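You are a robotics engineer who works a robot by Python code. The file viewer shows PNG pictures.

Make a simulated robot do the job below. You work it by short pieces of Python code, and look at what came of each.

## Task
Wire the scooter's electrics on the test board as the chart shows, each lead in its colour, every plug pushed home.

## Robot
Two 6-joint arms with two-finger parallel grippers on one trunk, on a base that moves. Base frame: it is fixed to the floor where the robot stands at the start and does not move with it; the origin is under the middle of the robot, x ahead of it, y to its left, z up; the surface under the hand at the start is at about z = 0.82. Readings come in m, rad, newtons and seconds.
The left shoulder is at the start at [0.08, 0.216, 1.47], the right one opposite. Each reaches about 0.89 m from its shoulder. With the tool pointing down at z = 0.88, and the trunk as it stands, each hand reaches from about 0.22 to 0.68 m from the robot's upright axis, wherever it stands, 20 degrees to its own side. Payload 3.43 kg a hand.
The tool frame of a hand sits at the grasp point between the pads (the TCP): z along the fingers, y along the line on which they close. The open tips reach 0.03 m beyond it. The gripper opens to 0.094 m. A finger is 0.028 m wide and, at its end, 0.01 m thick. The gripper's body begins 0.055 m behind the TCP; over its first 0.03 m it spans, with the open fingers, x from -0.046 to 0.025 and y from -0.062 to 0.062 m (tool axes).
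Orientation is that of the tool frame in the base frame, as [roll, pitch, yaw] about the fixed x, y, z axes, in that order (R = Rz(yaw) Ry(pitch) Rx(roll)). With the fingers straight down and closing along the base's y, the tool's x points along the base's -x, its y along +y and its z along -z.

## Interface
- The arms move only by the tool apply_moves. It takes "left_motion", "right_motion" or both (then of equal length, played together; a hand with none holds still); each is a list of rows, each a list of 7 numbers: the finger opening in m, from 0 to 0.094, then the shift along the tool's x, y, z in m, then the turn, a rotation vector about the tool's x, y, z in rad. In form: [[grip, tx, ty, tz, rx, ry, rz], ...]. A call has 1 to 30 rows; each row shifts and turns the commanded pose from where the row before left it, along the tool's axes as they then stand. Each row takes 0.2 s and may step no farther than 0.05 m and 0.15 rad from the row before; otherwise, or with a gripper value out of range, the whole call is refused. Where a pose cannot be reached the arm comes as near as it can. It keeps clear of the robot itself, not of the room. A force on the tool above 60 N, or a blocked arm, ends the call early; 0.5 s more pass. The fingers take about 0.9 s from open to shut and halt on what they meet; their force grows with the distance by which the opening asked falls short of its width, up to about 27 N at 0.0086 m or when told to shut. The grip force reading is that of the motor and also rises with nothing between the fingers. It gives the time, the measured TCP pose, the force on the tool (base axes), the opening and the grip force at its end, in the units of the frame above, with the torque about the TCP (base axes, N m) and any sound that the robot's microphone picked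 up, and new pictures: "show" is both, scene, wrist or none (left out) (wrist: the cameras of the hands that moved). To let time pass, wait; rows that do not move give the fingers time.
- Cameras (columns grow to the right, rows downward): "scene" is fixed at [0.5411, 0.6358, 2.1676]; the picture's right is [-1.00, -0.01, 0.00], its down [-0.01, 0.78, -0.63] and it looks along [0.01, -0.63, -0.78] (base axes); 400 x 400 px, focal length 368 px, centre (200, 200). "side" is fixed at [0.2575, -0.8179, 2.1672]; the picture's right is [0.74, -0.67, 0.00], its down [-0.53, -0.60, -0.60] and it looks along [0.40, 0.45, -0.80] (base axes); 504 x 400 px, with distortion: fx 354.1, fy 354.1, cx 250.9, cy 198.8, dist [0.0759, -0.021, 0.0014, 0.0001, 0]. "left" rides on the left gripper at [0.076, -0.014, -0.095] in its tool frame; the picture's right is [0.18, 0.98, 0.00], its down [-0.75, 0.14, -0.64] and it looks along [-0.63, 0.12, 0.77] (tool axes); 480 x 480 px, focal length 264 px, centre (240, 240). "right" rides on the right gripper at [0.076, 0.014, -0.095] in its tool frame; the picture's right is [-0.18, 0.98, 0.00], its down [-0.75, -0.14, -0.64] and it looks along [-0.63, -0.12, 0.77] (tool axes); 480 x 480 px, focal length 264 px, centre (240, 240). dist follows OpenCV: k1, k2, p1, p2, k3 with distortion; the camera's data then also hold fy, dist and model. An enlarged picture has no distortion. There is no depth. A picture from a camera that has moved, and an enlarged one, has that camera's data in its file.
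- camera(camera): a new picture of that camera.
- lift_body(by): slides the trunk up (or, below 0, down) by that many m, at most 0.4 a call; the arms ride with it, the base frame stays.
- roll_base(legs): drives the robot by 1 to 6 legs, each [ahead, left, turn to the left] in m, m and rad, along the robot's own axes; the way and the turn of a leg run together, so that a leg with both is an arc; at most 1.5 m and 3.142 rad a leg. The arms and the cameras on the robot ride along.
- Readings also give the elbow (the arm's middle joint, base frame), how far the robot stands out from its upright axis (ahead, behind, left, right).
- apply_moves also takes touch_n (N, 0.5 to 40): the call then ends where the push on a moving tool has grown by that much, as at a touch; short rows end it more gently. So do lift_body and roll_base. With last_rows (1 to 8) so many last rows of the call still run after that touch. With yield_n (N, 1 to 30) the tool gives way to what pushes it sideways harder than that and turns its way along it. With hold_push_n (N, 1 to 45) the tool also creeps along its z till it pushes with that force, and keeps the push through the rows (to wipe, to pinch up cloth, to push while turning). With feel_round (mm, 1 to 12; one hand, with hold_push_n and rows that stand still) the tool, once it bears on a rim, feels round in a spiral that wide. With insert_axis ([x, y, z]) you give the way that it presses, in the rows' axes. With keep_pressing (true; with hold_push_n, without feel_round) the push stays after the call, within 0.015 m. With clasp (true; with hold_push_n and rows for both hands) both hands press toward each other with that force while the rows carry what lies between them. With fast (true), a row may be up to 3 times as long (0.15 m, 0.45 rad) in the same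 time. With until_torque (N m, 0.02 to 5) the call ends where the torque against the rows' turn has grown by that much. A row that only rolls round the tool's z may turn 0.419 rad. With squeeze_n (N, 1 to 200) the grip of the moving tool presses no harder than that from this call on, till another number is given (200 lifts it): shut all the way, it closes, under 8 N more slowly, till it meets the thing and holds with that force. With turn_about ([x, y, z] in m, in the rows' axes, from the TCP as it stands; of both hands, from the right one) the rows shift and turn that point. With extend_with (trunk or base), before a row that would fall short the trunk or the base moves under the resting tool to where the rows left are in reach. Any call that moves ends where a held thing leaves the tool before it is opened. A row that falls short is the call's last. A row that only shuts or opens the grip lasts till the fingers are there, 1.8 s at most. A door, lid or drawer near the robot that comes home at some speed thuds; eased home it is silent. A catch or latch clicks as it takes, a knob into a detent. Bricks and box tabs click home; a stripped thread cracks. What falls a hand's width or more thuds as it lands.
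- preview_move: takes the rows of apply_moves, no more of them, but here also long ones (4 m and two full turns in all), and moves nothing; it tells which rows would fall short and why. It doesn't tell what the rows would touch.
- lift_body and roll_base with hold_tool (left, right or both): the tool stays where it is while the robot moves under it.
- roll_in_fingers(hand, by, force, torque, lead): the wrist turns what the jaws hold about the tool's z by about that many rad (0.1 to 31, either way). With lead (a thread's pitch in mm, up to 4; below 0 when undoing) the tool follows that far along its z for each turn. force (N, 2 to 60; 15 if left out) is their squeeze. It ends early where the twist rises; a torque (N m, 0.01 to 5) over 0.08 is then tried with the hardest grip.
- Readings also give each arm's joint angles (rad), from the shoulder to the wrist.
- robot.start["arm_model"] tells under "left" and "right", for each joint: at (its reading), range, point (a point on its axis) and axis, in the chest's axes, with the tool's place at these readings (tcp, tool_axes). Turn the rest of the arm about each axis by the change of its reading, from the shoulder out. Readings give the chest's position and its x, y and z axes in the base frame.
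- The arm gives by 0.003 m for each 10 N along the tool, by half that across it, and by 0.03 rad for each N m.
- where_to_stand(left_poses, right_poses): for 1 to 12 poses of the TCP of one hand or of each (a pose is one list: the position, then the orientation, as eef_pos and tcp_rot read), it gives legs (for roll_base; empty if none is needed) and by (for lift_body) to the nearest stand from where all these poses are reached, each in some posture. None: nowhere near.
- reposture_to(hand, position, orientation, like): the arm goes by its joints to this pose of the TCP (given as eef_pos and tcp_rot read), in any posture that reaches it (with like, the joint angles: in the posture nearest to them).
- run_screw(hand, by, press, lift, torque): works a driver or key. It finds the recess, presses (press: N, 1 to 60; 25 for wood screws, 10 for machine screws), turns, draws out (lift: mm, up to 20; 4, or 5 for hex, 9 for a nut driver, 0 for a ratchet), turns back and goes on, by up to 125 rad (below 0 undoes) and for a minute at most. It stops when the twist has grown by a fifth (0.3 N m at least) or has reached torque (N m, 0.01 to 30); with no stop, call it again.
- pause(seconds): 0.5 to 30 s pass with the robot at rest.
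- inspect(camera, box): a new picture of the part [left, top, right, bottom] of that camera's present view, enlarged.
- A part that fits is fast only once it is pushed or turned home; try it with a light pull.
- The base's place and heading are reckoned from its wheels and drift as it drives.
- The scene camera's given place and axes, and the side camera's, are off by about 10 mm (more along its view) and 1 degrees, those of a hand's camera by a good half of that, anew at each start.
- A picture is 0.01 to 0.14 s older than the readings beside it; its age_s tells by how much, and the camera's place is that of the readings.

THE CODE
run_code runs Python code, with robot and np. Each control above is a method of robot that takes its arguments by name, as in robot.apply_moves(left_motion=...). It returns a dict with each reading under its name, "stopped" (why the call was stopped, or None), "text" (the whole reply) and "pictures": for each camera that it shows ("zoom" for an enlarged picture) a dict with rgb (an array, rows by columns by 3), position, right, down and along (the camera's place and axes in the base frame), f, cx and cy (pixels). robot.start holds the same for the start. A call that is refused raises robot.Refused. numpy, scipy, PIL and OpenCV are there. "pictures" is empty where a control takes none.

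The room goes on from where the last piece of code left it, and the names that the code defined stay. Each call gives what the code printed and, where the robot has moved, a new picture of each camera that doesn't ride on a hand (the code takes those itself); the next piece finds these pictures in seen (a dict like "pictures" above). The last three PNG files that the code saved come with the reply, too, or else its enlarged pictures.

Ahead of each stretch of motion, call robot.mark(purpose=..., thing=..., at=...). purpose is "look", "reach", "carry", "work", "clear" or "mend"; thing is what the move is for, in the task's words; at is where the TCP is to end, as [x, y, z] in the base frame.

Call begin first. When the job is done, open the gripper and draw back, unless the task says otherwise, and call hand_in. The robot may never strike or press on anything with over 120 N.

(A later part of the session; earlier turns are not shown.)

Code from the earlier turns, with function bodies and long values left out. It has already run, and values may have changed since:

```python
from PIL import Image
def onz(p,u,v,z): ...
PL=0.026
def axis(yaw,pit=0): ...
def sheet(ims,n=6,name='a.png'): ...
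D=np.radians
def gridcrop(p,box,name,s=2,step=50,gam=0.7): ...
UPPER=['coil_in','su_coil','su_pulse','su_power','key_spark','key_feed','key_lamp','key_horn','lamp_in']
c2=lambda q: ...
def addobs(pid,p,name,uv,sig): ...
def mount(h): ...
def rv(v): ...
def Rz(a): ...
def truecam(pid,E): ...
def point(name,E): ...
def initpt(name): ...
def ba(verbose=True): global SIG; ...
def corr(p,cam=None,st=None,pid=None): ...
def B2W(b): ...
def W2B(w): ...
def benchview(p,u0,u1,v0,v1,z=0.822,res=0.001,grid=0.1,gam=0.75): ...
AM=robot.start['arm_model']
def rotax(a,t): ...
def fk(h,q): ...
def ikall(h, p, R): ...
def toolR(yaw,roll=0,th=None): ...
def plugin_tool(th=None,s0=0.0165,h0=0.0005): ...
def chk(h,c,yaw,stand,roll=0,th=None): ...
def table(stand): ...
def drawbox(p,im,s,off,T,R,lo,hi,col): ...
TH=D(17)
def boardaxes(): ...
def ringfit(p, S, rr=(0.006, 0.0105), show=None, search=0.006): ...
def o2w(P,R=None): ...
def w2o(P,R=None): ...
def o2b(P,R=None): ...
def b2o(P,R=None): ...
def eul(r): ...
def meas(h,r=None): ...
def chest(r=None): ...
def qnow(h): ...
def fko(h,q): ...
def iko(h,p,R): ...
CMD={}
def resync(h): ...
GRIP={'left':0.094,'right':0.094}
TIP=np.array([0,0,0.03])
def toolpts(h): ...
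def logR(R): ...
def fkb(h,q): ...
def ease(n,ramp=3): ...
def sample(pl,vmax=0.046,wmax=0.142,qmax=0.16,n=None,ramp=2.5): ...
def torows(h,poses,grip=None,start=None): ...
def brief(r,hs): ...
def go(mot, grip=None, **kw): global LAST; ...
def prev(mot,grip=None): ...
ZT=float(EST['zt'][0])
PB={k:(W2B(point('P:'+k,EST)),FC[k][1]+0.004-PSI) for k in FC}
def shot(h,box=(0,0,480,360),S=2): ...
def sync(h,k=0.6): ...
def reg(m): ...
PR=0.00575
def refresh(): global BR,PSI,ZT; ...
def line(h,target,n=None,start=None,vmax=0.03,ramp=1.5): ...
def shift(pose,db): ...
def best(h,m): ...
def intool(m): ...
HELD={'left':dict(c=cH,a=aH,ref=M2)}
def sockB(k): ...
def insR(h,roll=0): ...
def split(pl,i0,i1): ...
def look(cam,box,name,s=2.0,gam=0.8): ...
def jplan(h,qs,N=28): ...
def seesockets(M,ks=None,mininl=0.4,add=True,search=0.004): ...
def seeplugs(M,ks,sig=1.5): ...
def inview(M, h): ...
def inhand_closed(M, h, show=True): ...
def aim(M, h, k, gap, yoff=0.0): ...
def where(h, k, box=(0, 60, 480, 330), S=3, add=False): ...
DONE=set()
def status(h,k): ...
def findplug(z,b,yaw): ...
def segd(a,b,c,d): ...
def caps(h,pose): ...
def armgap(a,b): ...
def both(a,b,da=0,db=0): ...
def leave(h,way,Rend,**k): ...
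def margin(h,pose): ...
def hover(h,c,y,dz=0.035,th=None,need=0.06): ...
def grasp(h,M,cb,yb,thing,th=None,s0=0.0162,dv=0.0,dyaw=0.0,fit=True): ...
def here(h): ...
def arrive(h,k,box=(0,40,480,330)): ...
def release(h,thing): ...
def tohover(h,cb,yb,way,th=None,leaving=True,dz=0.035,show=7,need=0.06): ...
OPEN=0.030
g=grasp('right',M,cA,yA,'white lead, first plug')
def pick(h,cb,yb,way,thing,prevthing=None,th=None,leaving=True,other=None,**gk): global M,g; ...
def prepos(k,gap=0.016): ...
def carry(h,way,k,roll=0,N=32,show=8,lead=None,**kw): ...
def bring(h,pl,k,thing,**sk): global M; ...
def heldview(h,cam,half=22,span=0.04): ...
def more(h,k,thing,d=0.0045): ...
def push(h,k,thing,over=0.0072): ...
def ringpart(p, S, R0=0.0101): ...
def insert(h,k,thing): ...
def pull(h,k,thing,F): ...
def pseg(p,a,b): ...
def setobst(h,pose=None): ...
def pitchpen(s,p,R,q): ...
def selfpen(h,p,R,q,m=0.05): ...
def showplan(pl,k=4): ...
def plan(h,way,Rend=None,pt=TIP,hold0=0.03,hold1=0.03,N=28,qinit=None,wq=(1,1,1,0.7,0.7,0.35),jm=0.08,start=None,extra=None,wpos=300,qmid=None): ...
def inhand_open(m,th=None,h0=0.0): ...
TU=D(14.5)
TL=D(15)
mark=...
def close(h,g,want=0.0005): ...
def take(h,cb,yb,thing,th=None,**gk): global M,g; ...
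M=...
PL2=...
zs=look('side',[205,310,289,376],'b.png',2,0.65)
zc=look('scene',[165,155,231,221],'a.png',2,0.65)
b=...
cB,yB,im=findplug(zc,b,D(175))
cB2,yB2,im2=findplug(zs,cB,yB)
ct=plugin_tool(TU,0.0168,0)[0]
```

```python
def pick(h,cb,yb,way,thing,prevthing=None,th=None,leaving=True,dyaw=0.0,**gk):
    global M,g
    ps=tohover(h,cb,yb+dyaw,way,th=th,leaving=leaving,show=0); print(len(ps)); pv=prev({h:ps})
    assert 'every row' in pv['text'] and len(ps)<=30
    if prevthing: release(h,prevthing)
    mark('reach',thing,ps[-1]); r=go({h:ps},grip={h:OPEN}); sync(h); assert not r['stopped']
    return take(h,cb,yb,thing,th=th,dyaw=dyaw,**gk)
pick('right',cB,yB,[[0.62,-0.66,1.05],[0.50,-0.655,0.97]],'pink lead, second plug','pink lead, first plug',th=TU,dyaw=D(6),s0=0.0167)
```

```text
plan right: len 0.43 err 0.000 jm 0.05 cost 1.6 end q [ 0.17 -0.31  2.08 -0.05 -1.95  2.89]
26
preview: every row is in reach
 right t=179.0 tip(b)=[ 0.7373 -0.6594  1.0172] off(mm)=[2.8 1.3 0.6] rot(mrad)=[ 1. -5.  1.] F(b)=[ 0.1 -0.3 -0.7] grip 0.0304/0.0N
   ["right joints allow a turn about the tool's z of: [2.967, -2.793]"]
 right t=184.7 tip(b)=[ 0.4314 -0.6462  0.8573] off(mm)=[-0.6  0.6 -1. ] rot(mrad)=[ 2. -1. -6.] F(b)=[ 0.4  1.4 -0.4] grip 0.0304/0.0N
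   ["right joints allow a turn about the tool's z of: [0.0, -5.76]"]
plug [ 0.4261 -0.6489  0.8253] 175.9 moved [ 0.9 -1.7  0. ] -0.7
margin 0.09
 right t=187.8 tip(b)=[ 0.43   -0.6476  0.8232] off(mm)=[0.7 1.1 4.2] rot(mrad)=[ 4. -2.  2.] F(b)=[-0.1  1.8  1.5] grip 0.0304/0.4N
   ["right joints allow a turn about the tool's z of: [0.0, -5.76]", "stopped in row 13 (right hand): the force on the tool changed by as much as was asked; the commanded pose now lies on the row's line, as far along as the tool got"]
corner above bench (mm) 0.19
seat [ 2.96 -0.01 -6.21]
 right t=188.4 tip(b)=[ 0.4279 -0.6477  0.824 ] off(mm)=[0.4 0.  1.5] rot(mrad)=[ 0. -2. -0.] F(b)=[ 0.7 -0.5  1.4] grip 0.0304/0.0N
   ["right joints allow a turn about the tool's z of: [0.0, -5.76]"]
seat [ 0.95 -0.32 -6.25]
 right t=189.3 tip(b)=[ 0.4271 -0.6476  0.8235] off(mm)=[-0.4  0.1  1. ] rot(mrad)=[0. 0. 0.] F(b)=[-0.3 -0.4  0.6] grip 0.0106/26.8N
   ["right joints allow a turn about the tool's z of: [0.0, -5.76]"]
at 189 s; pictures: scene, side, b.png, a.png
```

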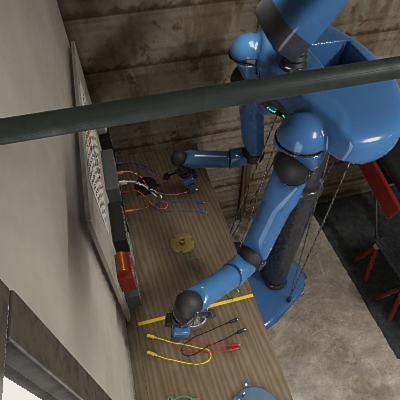

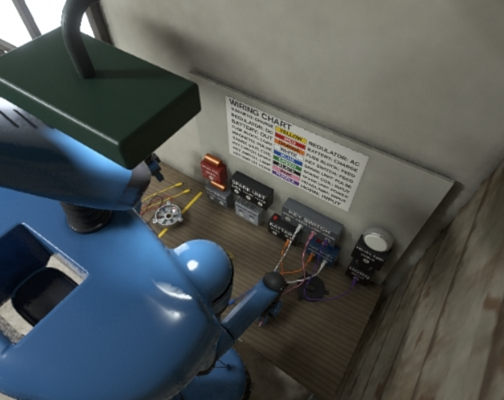

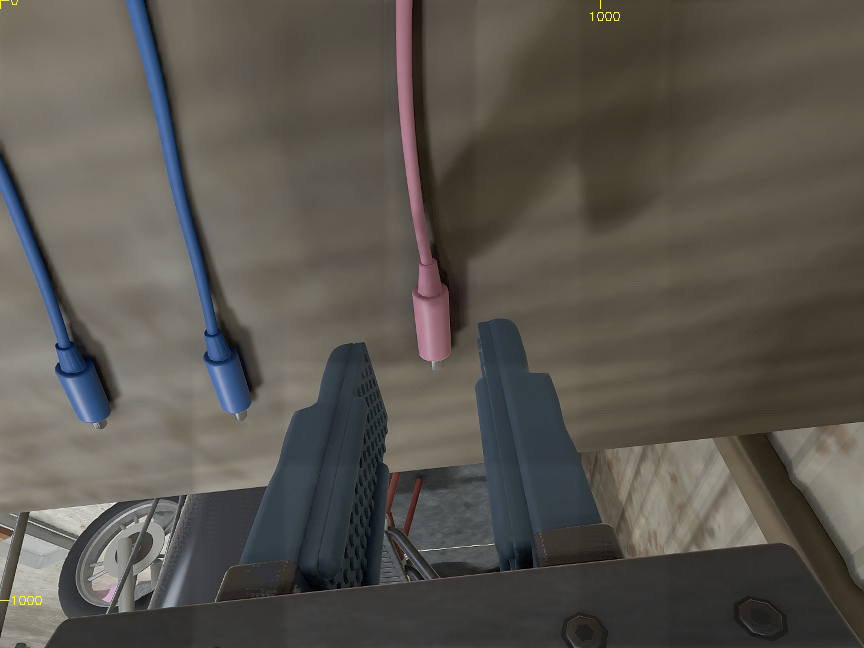

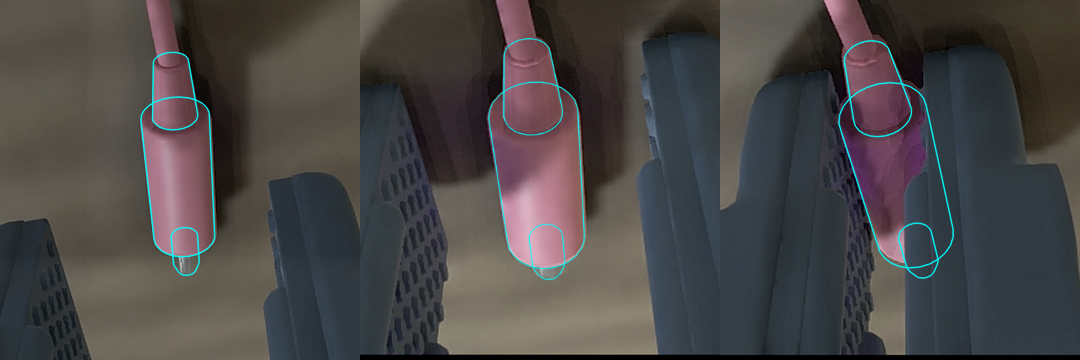

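```python
c=here('right'); setobst('right')
pl=carry('right',[c+[0.003,-0.003,0.035],[0.47,-0.73,0.95],[0.56,-0.825,1.01],[0.65,-0.865,1.02]],'lamp_in',hold0=0.015,show=8)
bring('right',pl,'lamp_in','pink lead, second plug')
zc=look('scene',[110,125,210,225],'b.png',2.2)
```

```text
plan right: len 0.49 err 0.000 jm 0.07 cost 2.0 end q [ 0.54  0.51  1.57  0.14 -1.86 -0.51]
   0 tip [ 0.427 -0.648  0.823] z [-0.25 -0.01 -0.97] x [ 0.97  0.03 -0.25] q [ 0.16 -0.28  1.94 -0.05 -1.9   2.91] wr [ 0.49 -0.65  1.05]
   8 tip [ 0.455 -0.696  0.923] z [ 0.03 -0.09 -1.  ] x [ 0.82  0.57 -0.02] q [ 0.32 -0.32  2.31 -0.08 -1.92  2.15] wr [ 0.45 -0.68  1.16]
  16 tip [ 0.512 -0.779  0.986] z [ 0.18 -0.22 -0.96] x [ 0.16  0.97 -0.19] q [ 0.48 -0.13  2.33 -0.11 -1.93  1.16] wr [ 0.47 -0.73  1.21]
  24 tip [ 0.603 -0.849  1.015] z [ 0.25 -0.19 -0.95] x [-0.69  0.65 -0.32] q [ 0.56  0.17  2.07 -0.02 -1.92  0.15] wr [ 0.54 -0.8   1.24]
  32 tip [ 0.72  -0.868  1.016] z [ 0.25  0.   -0.97] x [-0.97 -0.   -0.25] q [ 0.54  0.51  1.57  0.14 -1.86 -0.51] wr [ 0.66 -0.87  1.24]
26
preview: every row is in reach
 right t=195.1 tip(b)=[ 0.7203 -0.8673  1.0156] off(mm)=[ 0.6  1.  -0.4] rot(mrad)=[ 1.  0. -4.] F(b)=[-1.   0.3  0.1] grip 0.0106/26.5N
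   ["right joints allow a turn about the tool's z of: [3.491, -2.443]"]
   fuse_feed [ 0.    0.86 -0.19] r 10.07 seen 0.73
   fuse_load [ 0.    0.66 -0.12] r 10.13 seen 0.68
   horn_in [-0.    0.45 -0.06] r 10.12 seen 0.78
slip [-1.63  0.03] shoulder-socket [-16.47  -0.74  -0.65] axis [ 1.    -0.003  0.   ] sig [0.4  0.41 0.45]
at 195 s; pictures: scene, side, a.png, b.png
```

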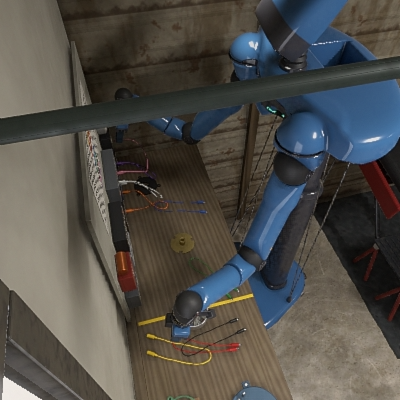

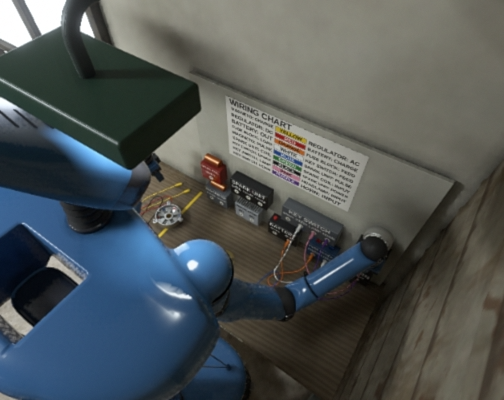

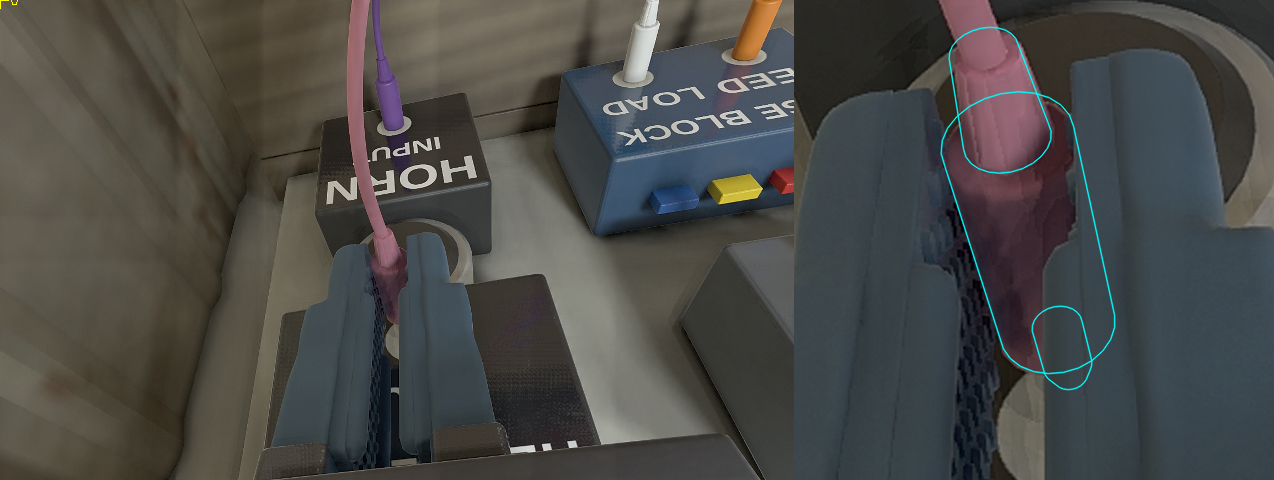

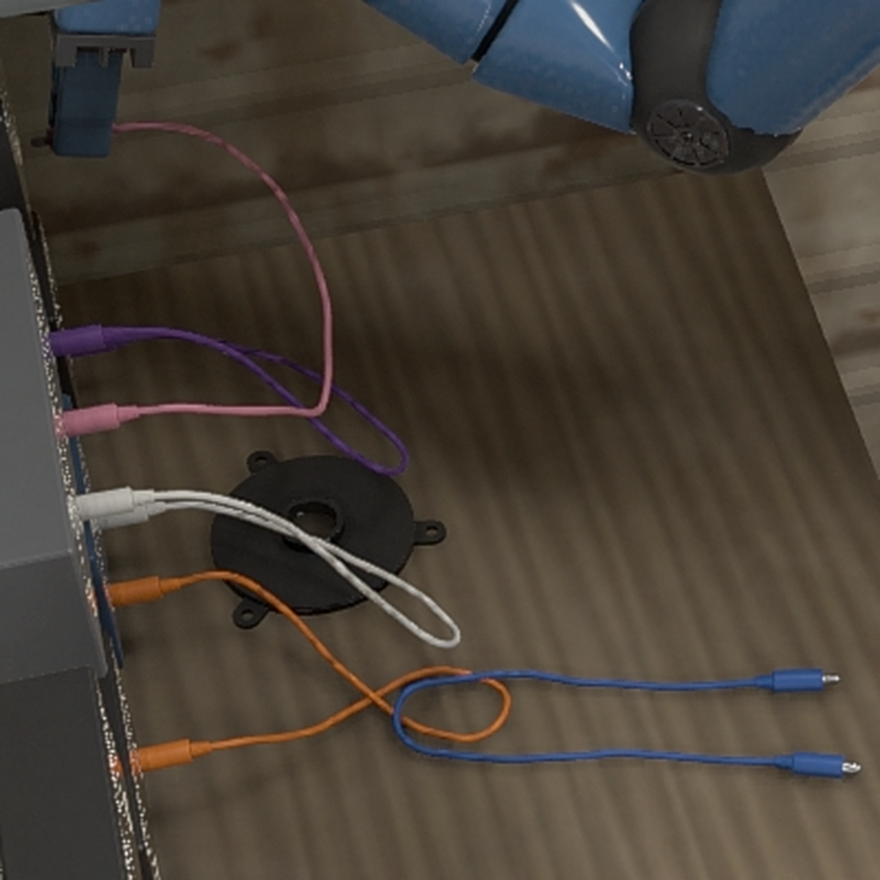

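```python
PITCH=[0.0]
def aim(M,h,k,gap,yoff=0.0):
    H=HELD[h]; pt,Rt=inview(M,h); pc,Rc=o2b(*CMD[h]); c=H['c']+[0,yoff,0]; a=Rt@H['a']; w=axis(0,PITCH[0])
    dR=rv(np.cross(a,w)); want=sockB(k)-[gap-0.005,0,0]-w*(PL/2+0.005); pn=want-dR@Rt@c
    return b2o(pc+(pn-pt),dR@Rc)
PITCH[0]=D(1.5); HELD['right']['dx']=-0.0005
insert('right','lamp_in','pink lead, second plug into HEADLAMP: INPUT'); PITCH[0]=0.0
M=shot('left',(0,0,480,360),3); gridcrop(M,(0,0,1440,1080),'a.png',0.8,100)
zc=look('scene',[135,300,255,390],'b.png',2.5)
```

```text
right t=197.6 tip(b)=[ 0.7367 -0.8679  1.0154] off(mm)=[-4.8 -0.9 -0.3] rot(mrad)=[ 0. 15.  2.] F(b)=[-11.8  -0.9   0.3] grip 0.0106/26.1N
   ["right joints allow a turn about the tool's z of: [3.491, -2.443]", 'heard: snap']
slip [-1.56  0.  ] shoulder-socket (mm) [-1.22 -0.47 -0.41]
 right t=198.6 tip(b)=[ 0.7367 -0.8679  1.0151] off(mm)=[ 2.8 -0.5 -0.8] rot(mrad)=[-4. -3.  4.] F(b)=[3.4 0.4 0.3] grip 0.0106/27.2N
   ["right joints allow a turn about the tool's z of: [3.491, -2.443]"]
slip [-1.64  0.01] shoulder-socket (mm) [-0.71 -0.11 -1.02]
HOLDS
at 199 s; pictures: scene, side, c.png, a.png, b.png
```

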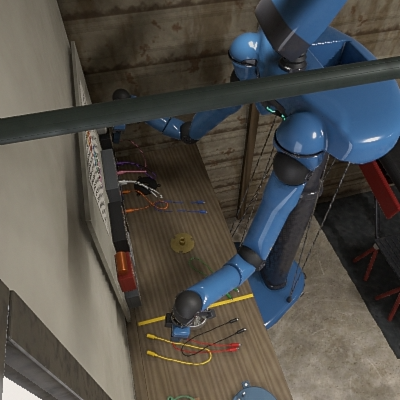

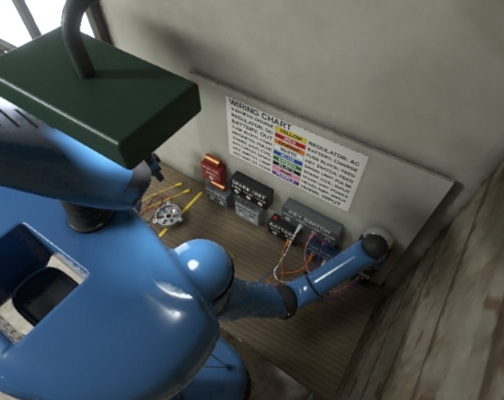

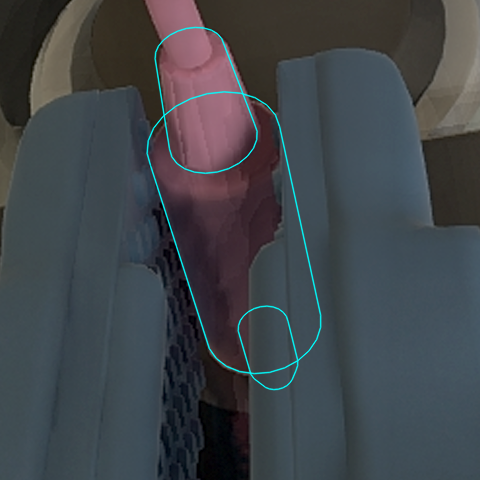

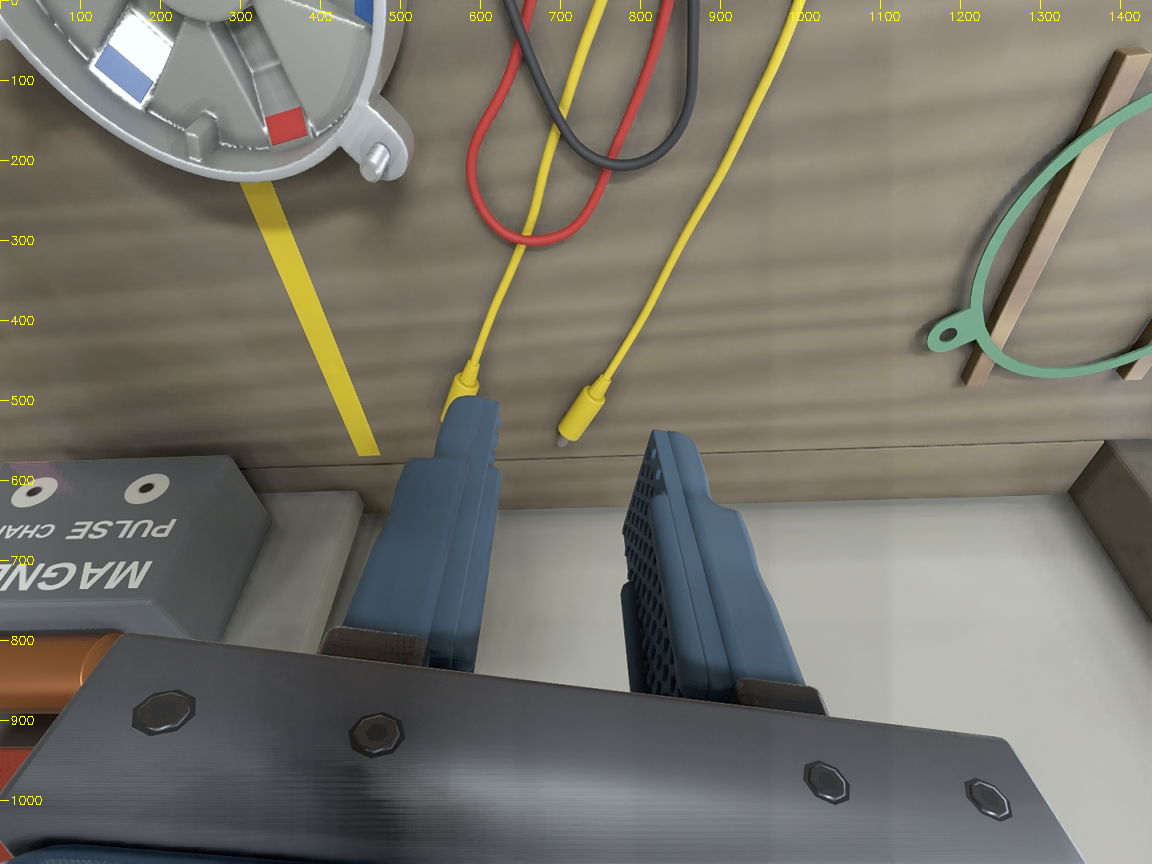

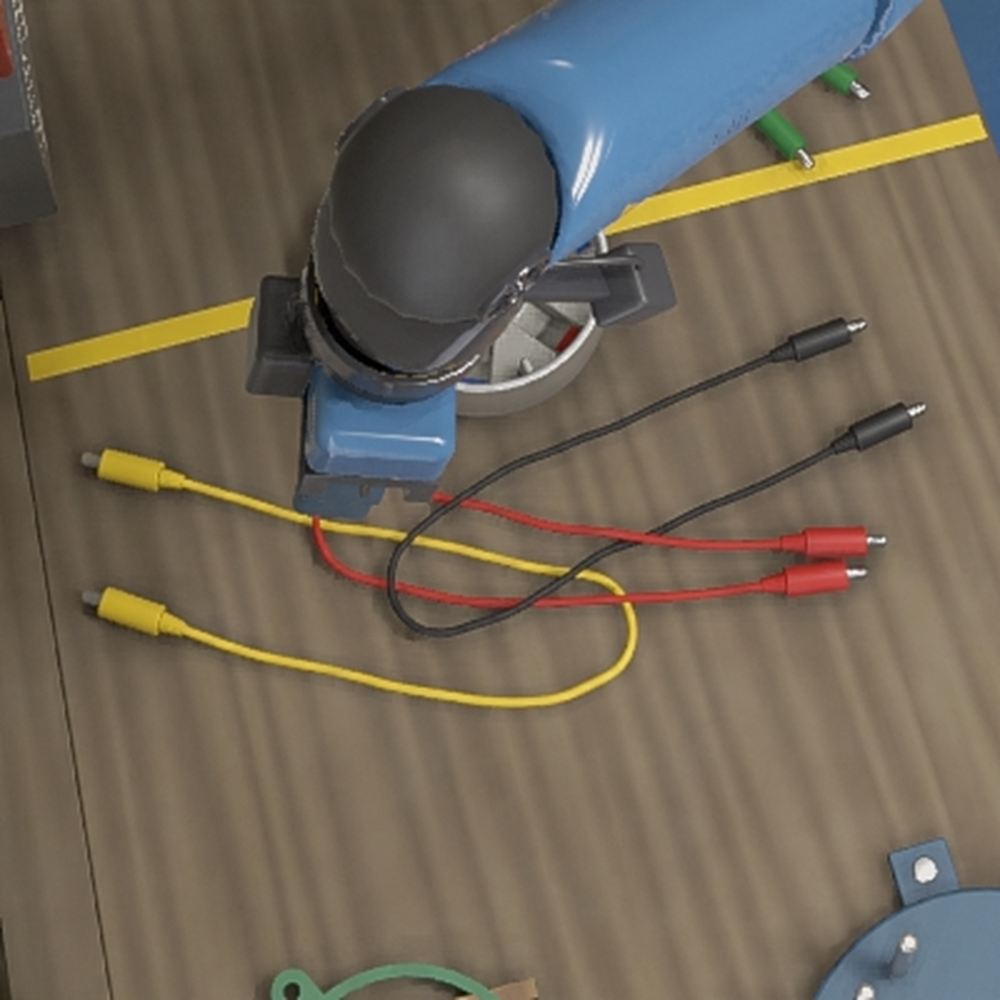

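```python
z1=look('scene',[135,300,255,390],'a.png',s=2.0)
z2=look('scene',[90,130,310,400],'b.png',s=2.0)
z3=look('side',[110,110,400,330],'c.png',s=2.0)
print(PB); print(DONE, HELD.keys(), GRIP)
for h in ('left','right'): print(h,qnow(h).round(2), o2b(*CMD[h])[0].round(3))
```

```text
{'yellow1': (array([0.752 , 0.0434, 0.8253]), np.float64(-0.568890819436626)), 'yellow2': (array([ 0.7423, -0.015 ,  0.8253]), np.float64(-0.4771278475123586)), 'pink1': (array([ 0.7077, -0.2634,  0.8253]), np.float64(-0.39928969109762114)), 'pink2': (array([ 0.6744, -0.2999,  0.8253]), np.float64(-0.28101574645662625)), 'white1': (array([ 0.6781, -0.4678,  0.8253]), np.float64(0.688505105018973)), 'white2': (array([ 0.7029, -0.5121,  0.8253]), np.float64(0.4688456824741874)), 'blue1': (array([ 0.4155, -0.5093,  0.8252]), np.float64(2.771853561137327)), 'blue2': (array([ 0.4113, -0.566 ,  0.8252]), np.float64(2.939485729425195)), 'purple1': (array([ 0.471 , -0.6137,  0.8252]), np.float64(1.721166066258884)), 'purple2': (array([ 0.4274, -0.6203,  0.8252]), np.float64(1.7210437800280816)), 'green1': (array([ 0.4275, -0.0844,  0.8253]), np.float64(2.236787530971489)), 'green2': (array([ 0.3911, -0.1106,  0.8253]), np.float64(2.2258456905021426)), 'black1': (array([0.4249, 0.0506, 0.8253]), np.float64(3.3209097565893506)), 'black2': (array([0.4386, 0.0072, 0.8253]), np.float64(3.2475384166559977)), 'red1': (array([0.488 , 0.1236, 0.8253]), np.float64(2.855339244112688)), 'red2': (array([0.4588, 0.0917, 0.8253]), np.float64(2.931050386843153)), 'orange1': (array([0.384 , 0.1673, 0.8253]), np.float64(3.099645740095762)), 'orange2': (array([0.3807, 0.1234, 0.8253]), np.float64(3.1022440921814916))}
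{'horn_in', 'key_lamp', 'key_horn', 'fuse_feed', 'bat_out', 'lamp_in', 'key_feed', 'fuse_load'} dict_keys(['left', 'right']) {'left': 0.032, 'right': 0.0}
left [ 0.58  0.28  1.79  0.16 -1.91 -0.75] [0.653 0.05  0.999]
right [ 0.53  0.53  1.53  0.15 -1.82 -0.5 ] [ 0.726 -0.867  1.045]
at 199 s; pictures: a.png, b.png, c.png
```

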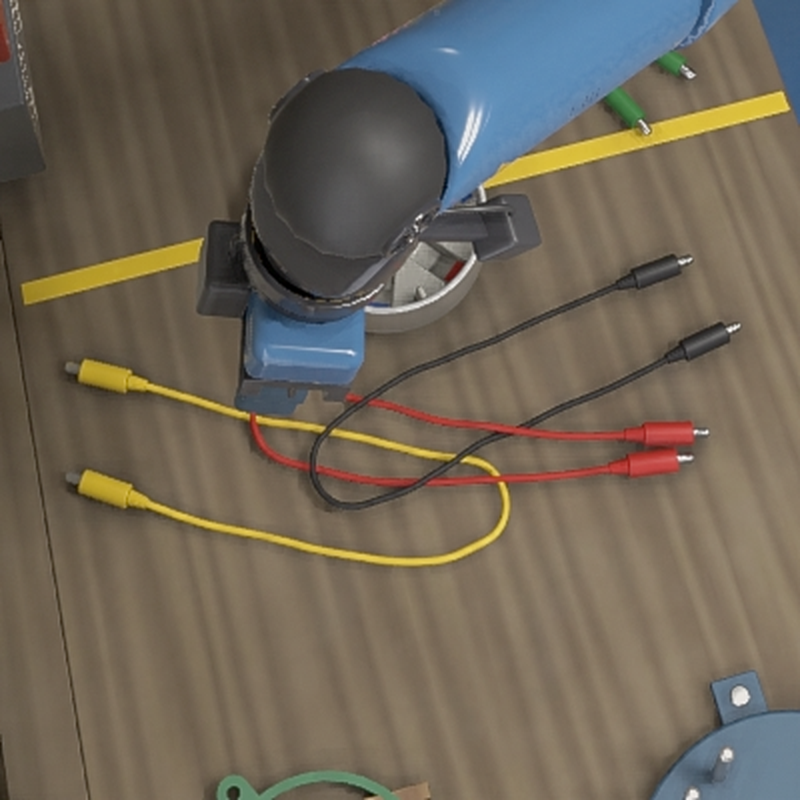

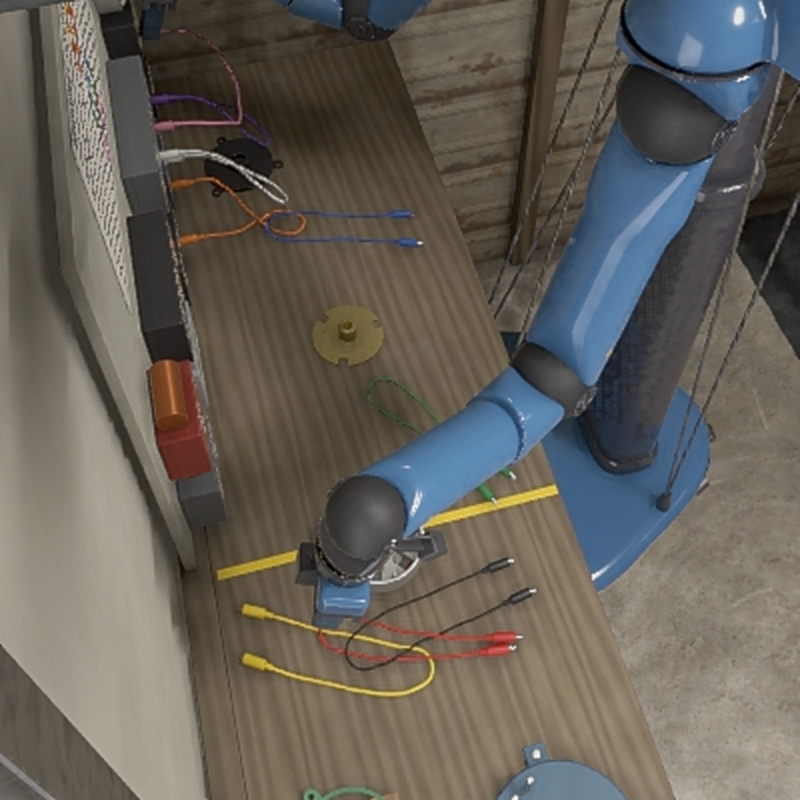

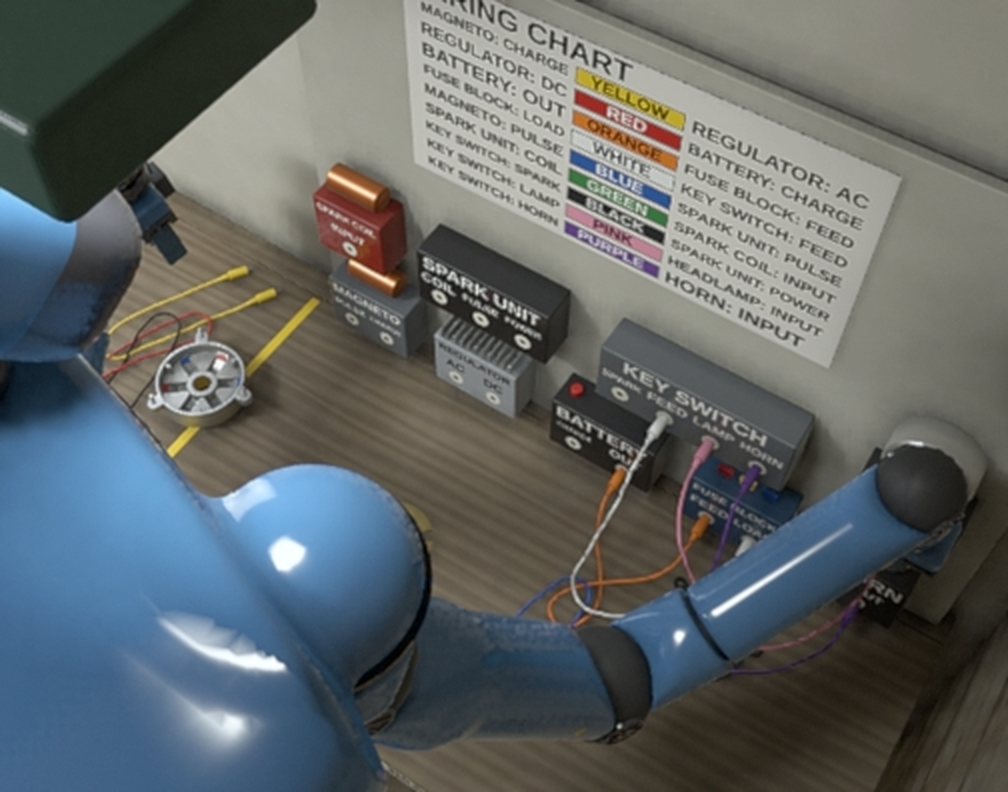

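```python
print(OPEN,TH,TU,TL,TIP,PITCH,PR)
z1=look('scene',[175,335,245,385],'a.png',s=2.0)
z2=look('left',[0,0,480,480],'b.png',s=2.0)
```

```text
0.03 0.29670597283903605 0.2530727415391778 0.2617993877991494 [0.   0.   0.03] [0.0] 0.00575
at 199 s; pictures: a.png, b.png
```

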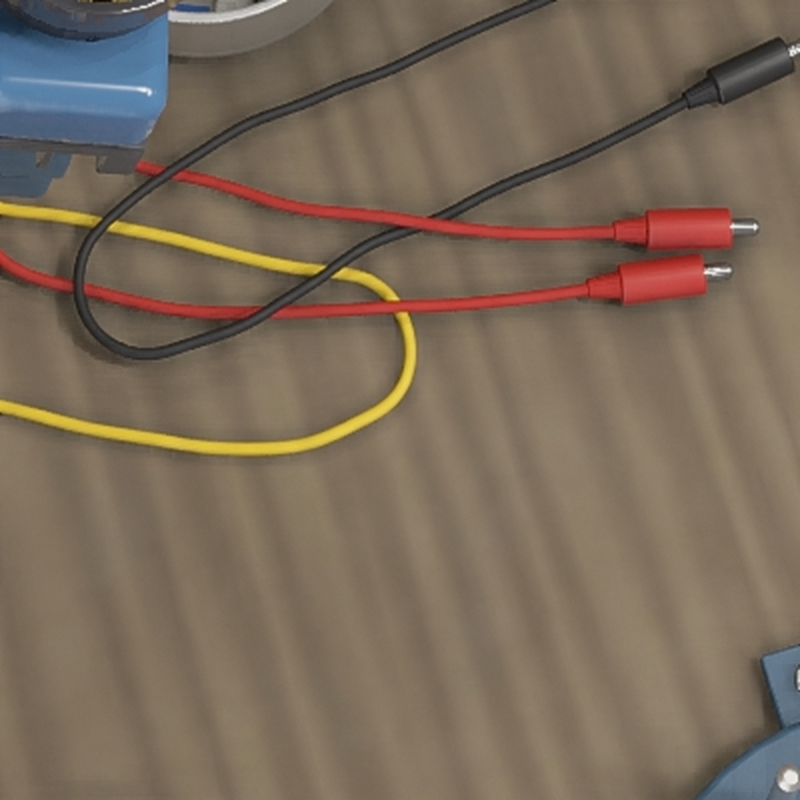

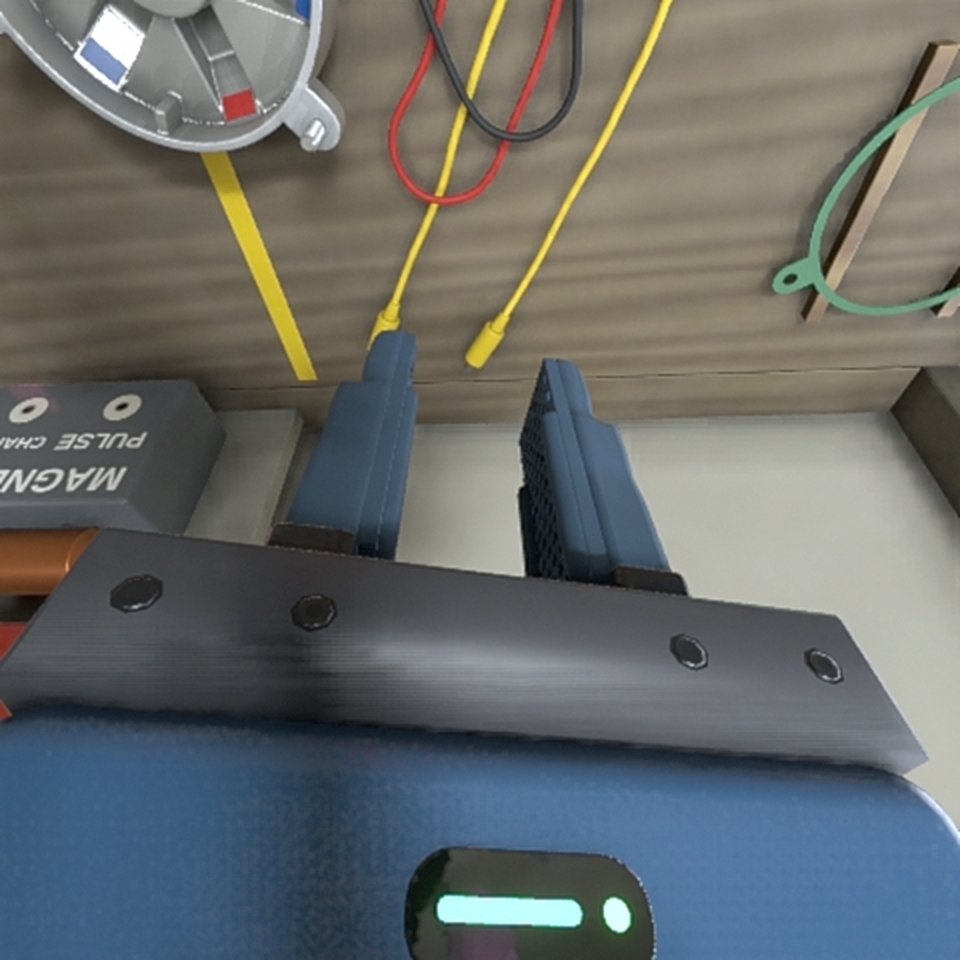

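```python
def avg(cam,box,n=4):
    zs=[robot.inspect(camera=cam,box=box)['pictures']['zoom'] for i in range(n)]
    z=dict(zs[0],cam=cam); z['rgb']=np.mean([x['rgb'] for x in zs],0).astype(np.uint8); return corr(z)
z=avg('scene',[175,325,250,385])
bv=benchview(z,0.38,0.70,-0.02,0.17,res=0.0003,grid=0.05); Image.fromarray(bv).save('a.png')
ims=[]
for k,b,y in (('red1',(0.468,0.11),D(172)),('red2',(0.458,0.091),D(166)),('black1',(0.4245,0.05),D(190)),('black2',(0.438,0.007),D(186))):
    c,yy,im=findplug(z,b,y); print(k,c.round(4),np.degrees(yy).round(1)); ims.append(im); PB[k]=(c,yy)
sheet(ims,2,'b.png')
```

```text
red1 [0.4709 0.1046 0.8253] 171.6
red2 [0.4587 0.0914 0.8253] 166.8
black1 [0.4247 0.0501 0.8253] 189.1
black2 [0.4383 0.0067 0.8253] 185.1
at 199 s; pictures: a.png, b.png
```

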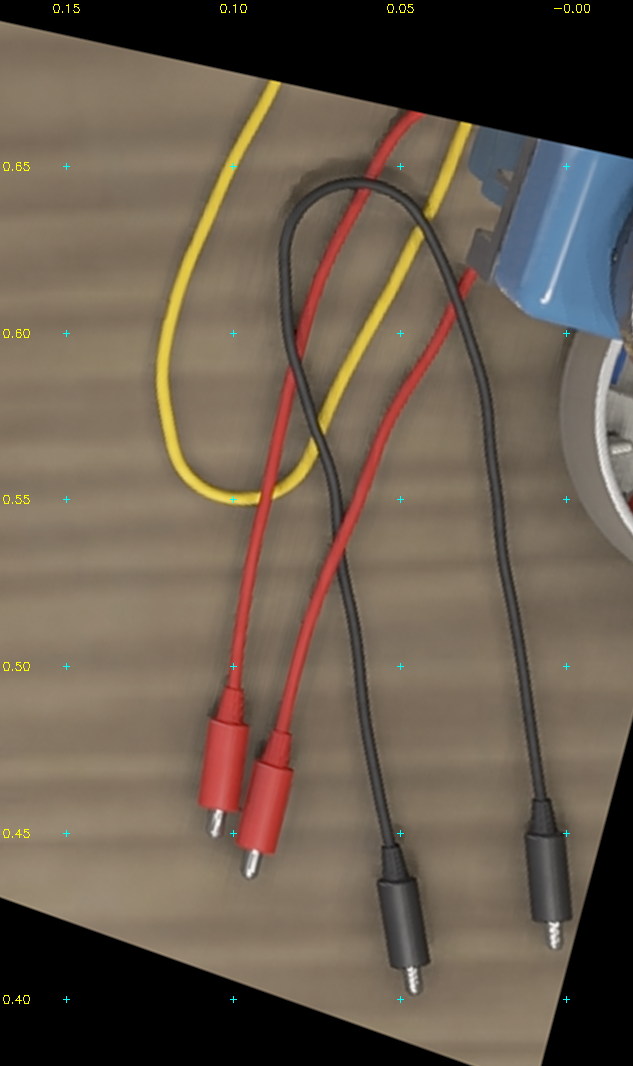

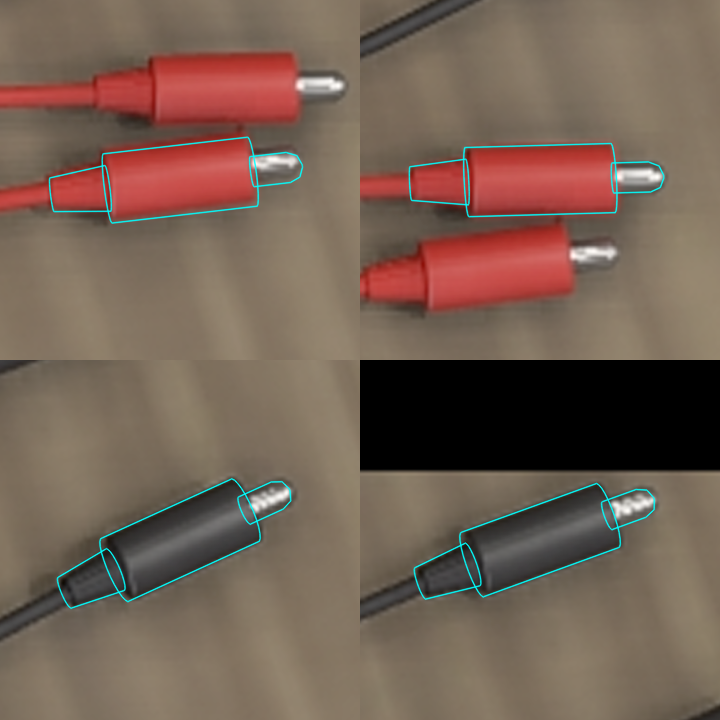

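```python
for k in ['mag_pulse','mag_charge','reg_ac','reg_dc','bat_charge','coil_in','su_coil','su_pulse','su_power','key_spark']:
    th=TU if k in UPPER else TL; ct,a=plugin_tool(th,s0=0.0167,h0=0.0); R=toolR(0,0,th); out=[]
    for h in('left','right'):
        out.append([round(margin(h,b2o(prepos(k,g)-R@ct,R)),3) for g in(0.04,0.016,-0.005)])
    print(k,out)
c,y=PB['red1']; ct,a=plugin_tool(TL,s0=0.0167,h0=0.0)
for dy in(0,-5,5):
    R=toolR(y+D(dy),0,TL); G=b2o(c-R@ct,R); print(dy,margin('left',G),iko('left',*G)[0].round(2))
print(AM['left']['lim'].round(2))
```

```text
mag_pulse [[np.float64(0.485), np.float64(0.503), np.float64(0.522)], [np.float64(0.447), -1, -1]]
mag_charge [[np.float64(0.485), np.float64(0.503), np.float64(0.524)], [np.float64(0.667), np.float64(0.734), np.float64(0.558)]]
reg_ac [[np.float64(0.49), np.float64(0.514), np.float64(0.539)], [np.float64(0.542), np.float64(0.58), np.float64(0.62)]]
reg_dc [[np.float64(0.501), np.float64(0.531), np.float64(0.561)], [np.float64(0.514), np.float64(0.546), np.float64(0.579)]]
bat_charge [[np.float64(0.573), np.float64(0.618), np.float64(0.665)], [np.float64(0.493), np.float64(0.516), np.float64(0.54)]]
coil_in [[np.float64(0.019), np.float64(0.047), np.float64(0.074)], [np.float64(0.292), np.float64(0.349), np.float64(0.407)]]
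su_coil [[np.float64(0.034), np.float64(0.064), np.float64(0.094)], [np.float64(0.125), np.float64(0.165), np.float64(0.203)]]
su_pulse [[np.float64(0.052), np.float64(0.085), np.float64(0.117)], [np.float64(0.085), np.float64(0.121), np.float64(0.156)]]
su_power [[np.float64(0.081), np.float64(0.117), np.float64(0.152)], [np.float64(0.058), np.float64(0.092), np.float64(0.124)]]
key_spark [[np.float64(0.202), np.float64(0.248), np.float64(0.294)], [np.float64(0.032), np.float64(0.061), np.float64(0.09)]]
0 0.19281376897149727 [ 0.76  0.1   1.55 -0.21 -1.81  2.23]
-5 0.2067310003004592 [ 0.75  0.09  1.57 -0.22 -1.8   2.15]
5 0.18003410411511234 [ 0.77  0.11  1.54 -0.19 -1.83  2.3 ]
[[-1.87  1.87]
 [-1.15  2.16]
 [ 0.03  2.57]
 [-2.86  2.86]
 [-2.01  2.01]
 [-3.    3.  ]]
at 199 s; pictures: none, as the robot has not moved
```

```python
h='right'
Rr=toolR(D(-15),0,D(5)); plr=leave('right',[[0.58,-0.84,1.03]],Rr); showplan(plr,7); psr=sample(plr); print(len(psr))
ct,a=plugin_tool(TL,s0=0.0167,h0=0.0)
for nm,c,y in (('blue1',PB['blue1'][0],PB['blue1'][1]),('blue2',PB['blue2'][0],PB['blue2'][1]),('b2',np.array([0.43,-0.55,0.8253]),D(205))):
    R=toolR(y,0,TL); G=b2o(c-R@ct,R); print(nm,[round(margin(hh,G),2) for hh in('left','right')],iko('left',*G)[0].round(2),armgap([G],[psr[-1]]))
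R=toolR(0,0,TU); G=b2o(prepos('key_spark')-R@ct,R); print(armgap([G],[psr[-1]]))
# left: hover for the push
c1,y1=PB['red1']; c2,y2=PB['red2']
yp=D(170); ap=axis(yp); nl=axis(yp-np.pi/2); print(ap,nl)
```

```text
Traceback (most recent call last):
  File "code94", line 3, in <module>
    Rr=toolR(D(-15),0,D(5)); plr=leave('right',[[0.58,-0.84,1.03]],Rr); showplan(plr,7); psr=sample(plr); print(len(psr))
                                 ~~~~~^^^^^^^^^^^^^^^^^^^^^^^^^^^^^^^^
  File "code45", line 21, in leave
    return plan(h,[tip-R[:,2]*0.03,tip-R[:,2]*0.05+[-0.02,0,0]]+way,Rend,hold0=0.04,hold1=0,**k)
  File "code75", line 12, in plan
    assert np.minimum(q1-lim[:,0],lim[:,1]-q1).min()>0.005,('joint limit',q1)
           ^^^^^^^^^^^^^^^^^^^^^^^^^^^^^^^^^^^^^^^^^^^^^^^
AssertionError: ('joint limit', array([ 0.6022,  0.2919,  2.0012,  0.0387, -2.2104, -0.3388]))
at 199 s; pictures: none, as the robot has not moved
```

```python
plr=leave('right',[[0.615,-0.855,1.02]],None); showplan(plr,7); psr=sample(plr); print(len(psr))
ct,a=plugin_tool(TL,s0=0.0167,h0=0.0)
for nm,c,y in (('blue1',PB['blue1'][0],PB['blue1'][1]),('blue2',PB['blue2'][0],PB['blue2'][1]),('b2',np.array([0.43,-0.55,0.8253]),D(205))):
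    R=toolR(y,0,TL); G=b2o(c-R@ct,R); print(nm,[round(margin(hh,G),2) for hh in('left','right')],iko('left',*G)[0].round(2),armgap([G],[psr[-1]]))
R=toolR(0,0,TU); G=b2o(prepos('key_spark')-R@ct,R); print(armgap([G],[psr[-1]]))
c1,y1=PB['red1']; c2,y2=PB['red2']
yp=D(170); ap=axis(yp); nl=axis(yp-np.pi/2); print(ap,nl)
```

```text
plan right: len 0.16 err 0.000 jm 0.07 cost 0.2 end q [ 0.66  0.22  2.02  0.19 -1.93 -0.5 ]
   0 tip [ 0.734 -0.867  1.016] z [ 0.28  0.   -0.96] x [-0.96 -0.   -0.28] q [ 0.53  0.53  1.54  0.15 -1.82 -0.5 ] wr [ 0.67 -0.87  1.24]
   7 tip [ 0.719 -0.867  1.053] z [ 0.29 -0.01 -0.96] x [-0.96 -0.   -0.29] q [ 0.55  0.53  1.67  0.16 -1.93 -0.49] wr [ 0.65 -0.87  1.28]
  14 tip [ 0.681 -0.867  1.063] z [ 0.38 -0.05 -0.92] x [-0.92  0.01 -0.38] q [ 0.6   0.4   1.89  0.19 -1.93 -0.5 ] wr [ 0.59 -0.85  1.28]
  21 tip [ 0.644 -0.861  1.049] z [ 0.39 -0.07 -0.92] x [-0.92  0.04 -0.39] q [ 0.64  0.29  2.    0.2  -1.93 -0.5 ] wr [ 0.55 -0.85  1.26]
  28 tip [ 0.615 -0.855  1.02 ] z [ 0.34 -0.05 -0.94] x [-0.94  0.08 -0.34] q [ 0.66  0.22  2.02  0.19 -1.93 -0.5 ] wr [ 0.53 -0.84  1.24]
6
blue1 [np.float64(0.18), np.float64(0.15)] [-0.98  0.21  1.4   0.16 -1.83 -2.48] [0.1]
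blue2 [np.float64(0.27), np.float64(0.11)] [-1.04  0.33  1.23  0.2  -1.74 -2.27] [0.07]
b2 [np.float64(0.35), np.float64(0.01)] [-0.94  0.21  1.41  0.26 -1.66 -1.72] [0.12]
[0.17]
[-0.9848  0.1736  0.    ] [0.1736 0.9848 0.    ]
at 199 s; pictures: none, as the robot has not moved
```

```python
plr=leave('right',[[0.655,-0.875,1.066]],None); showplan(plr,7); psr=sample(plr,vmax=0.025); print(len(psr))
cv=c1-ap*0.016+nl*0.0086
psl=tohover('left',cv,yp,[[0.56,0.10,0.94]],th=TL,leaving=False,show=7); print(len(psl))
A,B=both(psl,psr); pv=prev({'left':A,'right':B}); print(armgap(A,B).min())
assert 'every row' in pv['text'] and len(A)<=30
release('right','pink lead, second plug')
mark('reach','red lead, first plug',A[-1]); r=go({'left':A,'right':B},grip={'left':OPEN,'right':OPEN}); sync('left')
M=shot('left',(0,0,480,360),3); gridcrop(M,(0,0,1440,1080),'b.png',0.6,1000)
p=corr(M)
ims=[]
for k in('red1','red2'):
    c,y,im=findplug(p,*PB[k]); print(k,c.round(4),np.degrees(y).round(1),((c-PB[k][0])*1000).round(1)); ims.append(im); PB[k]=(c,y)
sheet(ims,2,'a.png')
```

```text
plan right: len 0.11 err 0.000 jm 0.07 cost 0.2 end q [ 0.64  0.34  1.98  0.19 -1.93 -0.5 ]
   0 tip [ 0.734 -0.867  1.016] z [ 0.28  0.   -0.96] x [-0.96 -0.   -0.28] q [ 0.53  0.53  1.54  0.15 -1.82 -0.5 ] wr [ 0.67 -0.87  1.24]
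   7 tip [ 0.727 -0.867  1.042] z [ 0.28  0.   -0.96] x [-0.96 -0.   -0.28] q [ 0.54  0.54  1.6   0.16 -1.9  -0.49] wr [ 0.66 -0.87  1.27]
  14 tip [ 0.708 -0.867  1.061] z [ 0.32 -0.02 -0.95] x [-0.95 -0.   -0.32] q [ 0.56  0.49  1.74  0.17 -1.94 -0.5 ] wr [ 0.63 -0.86  1.28]
  21 tip [ 0.682 -0.869  1.065] z [ 0.39 -0.06 -0.92] x [-0.92  0.01 -0.39] q [ 0.6   0.4   1.89  0.19 -1.93 -0.5 ] wr [ 0.59 -0.86  1.28]
  28 tip [ 0.655 -0.875  1.066] z [ 0.4  -0.09 -0.91] x [-0.91  0.04 -0.41] q [ 0.64  0.34  1.98  0.19 -1.93 -0.5 ] wr [ 0.56 -0.85  1.28]
7
plan left: len 0.23 err 0.000 jm 0.06 cost 0.6 end q [ 0.73  0.15  1.6  -0.21 -1.91  2.2 ]
   0 tip [0.659 0.049 0.969] z [ 0.2  -0.05 -0.98] x [-0.94  0.25 -0.21] q [ 0.58  0.28  1.78  0.16 -1.91 -0.75] wr [0.61 0.06 1.2 ]
   7 tip [0.612 0.075 0.962] z [ 0.13  0.04 -0.99] x [-0.76 -0.64 -0.12] q [ 0.62  0.22  1.86  0.04 -1.95  0.11] wr [0.58 0.06 1.19]
  14 tip [0.566 0.096 0.941] z [ 0.02  0.11 -0.99] x [ 0.07 -0.99 -0.11] q [ 0.66  0.16  1.87 -0.08 -1.95  0.97] wr [0.56 0.07 1.17]
  21 tip [0.526 0.105 0.906] z [-0.13  0.1  -0.99] x [ 0.8  -0.58 -0.16] q [ 0.7   0.14  1.77 -0.17 -1.95  1.78] wr [0.56 0.08 1.14]
  28 tip [0.495 0.109 0.858] z [-0.25  0.04 -0.97] x [ 0.95 -0.17 -0.26] q [ 0.73  0.15  1.6  -0.21 -1.91  2.2 ] wr [0.55 0.1  1.09]
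25
preview: every row is in reach
0.31
 right t=199.5 tip(b)=[ 0.7333 -0.8672  1.0162] off(mm)=[-0.4  0.1  0.4] rot(mrad)=[-2.  3.  2.] F(b)=[ 0.3 -0.3 -0.3] grip 0.0296/0.1N
   ["right joints allow a turn about the tool's z of: [3.491, -2.443]"]
 left t=204.9 tip(b)=[0.4932 0.1078 0.8582] off(mm)=[-1.6 -1.2  0. ] rot(mrad)=[-2. -2.  7.] F(b)=[-0.4  0.2  0. ] grip 0.0306/0.0N
 right t=204.9 tip(b)=[ 0.6571 -0.8749  1.0667] off(mm)=[2.2 0.2 0.7] rot(mrad)=[-5.  3.  2.] F(b)=[-0.4  0.  -0.9] grip 0.0296/0.1N
   ["left joints allow a turn about the tool's z of: [5.061, -0.698]", "right joints allow a turn about the tool's z of: [3.491, -2.443]"]
red1 [0.4706 0.1041 0.8253] 172.2 [-0.3 -0.5  0. ]
red2 [0.458  0.0919 0.8253] 168.0 [-0.7  0.5  0. ]
at 205 s; pictures: scene, side, b.png, a.png
```

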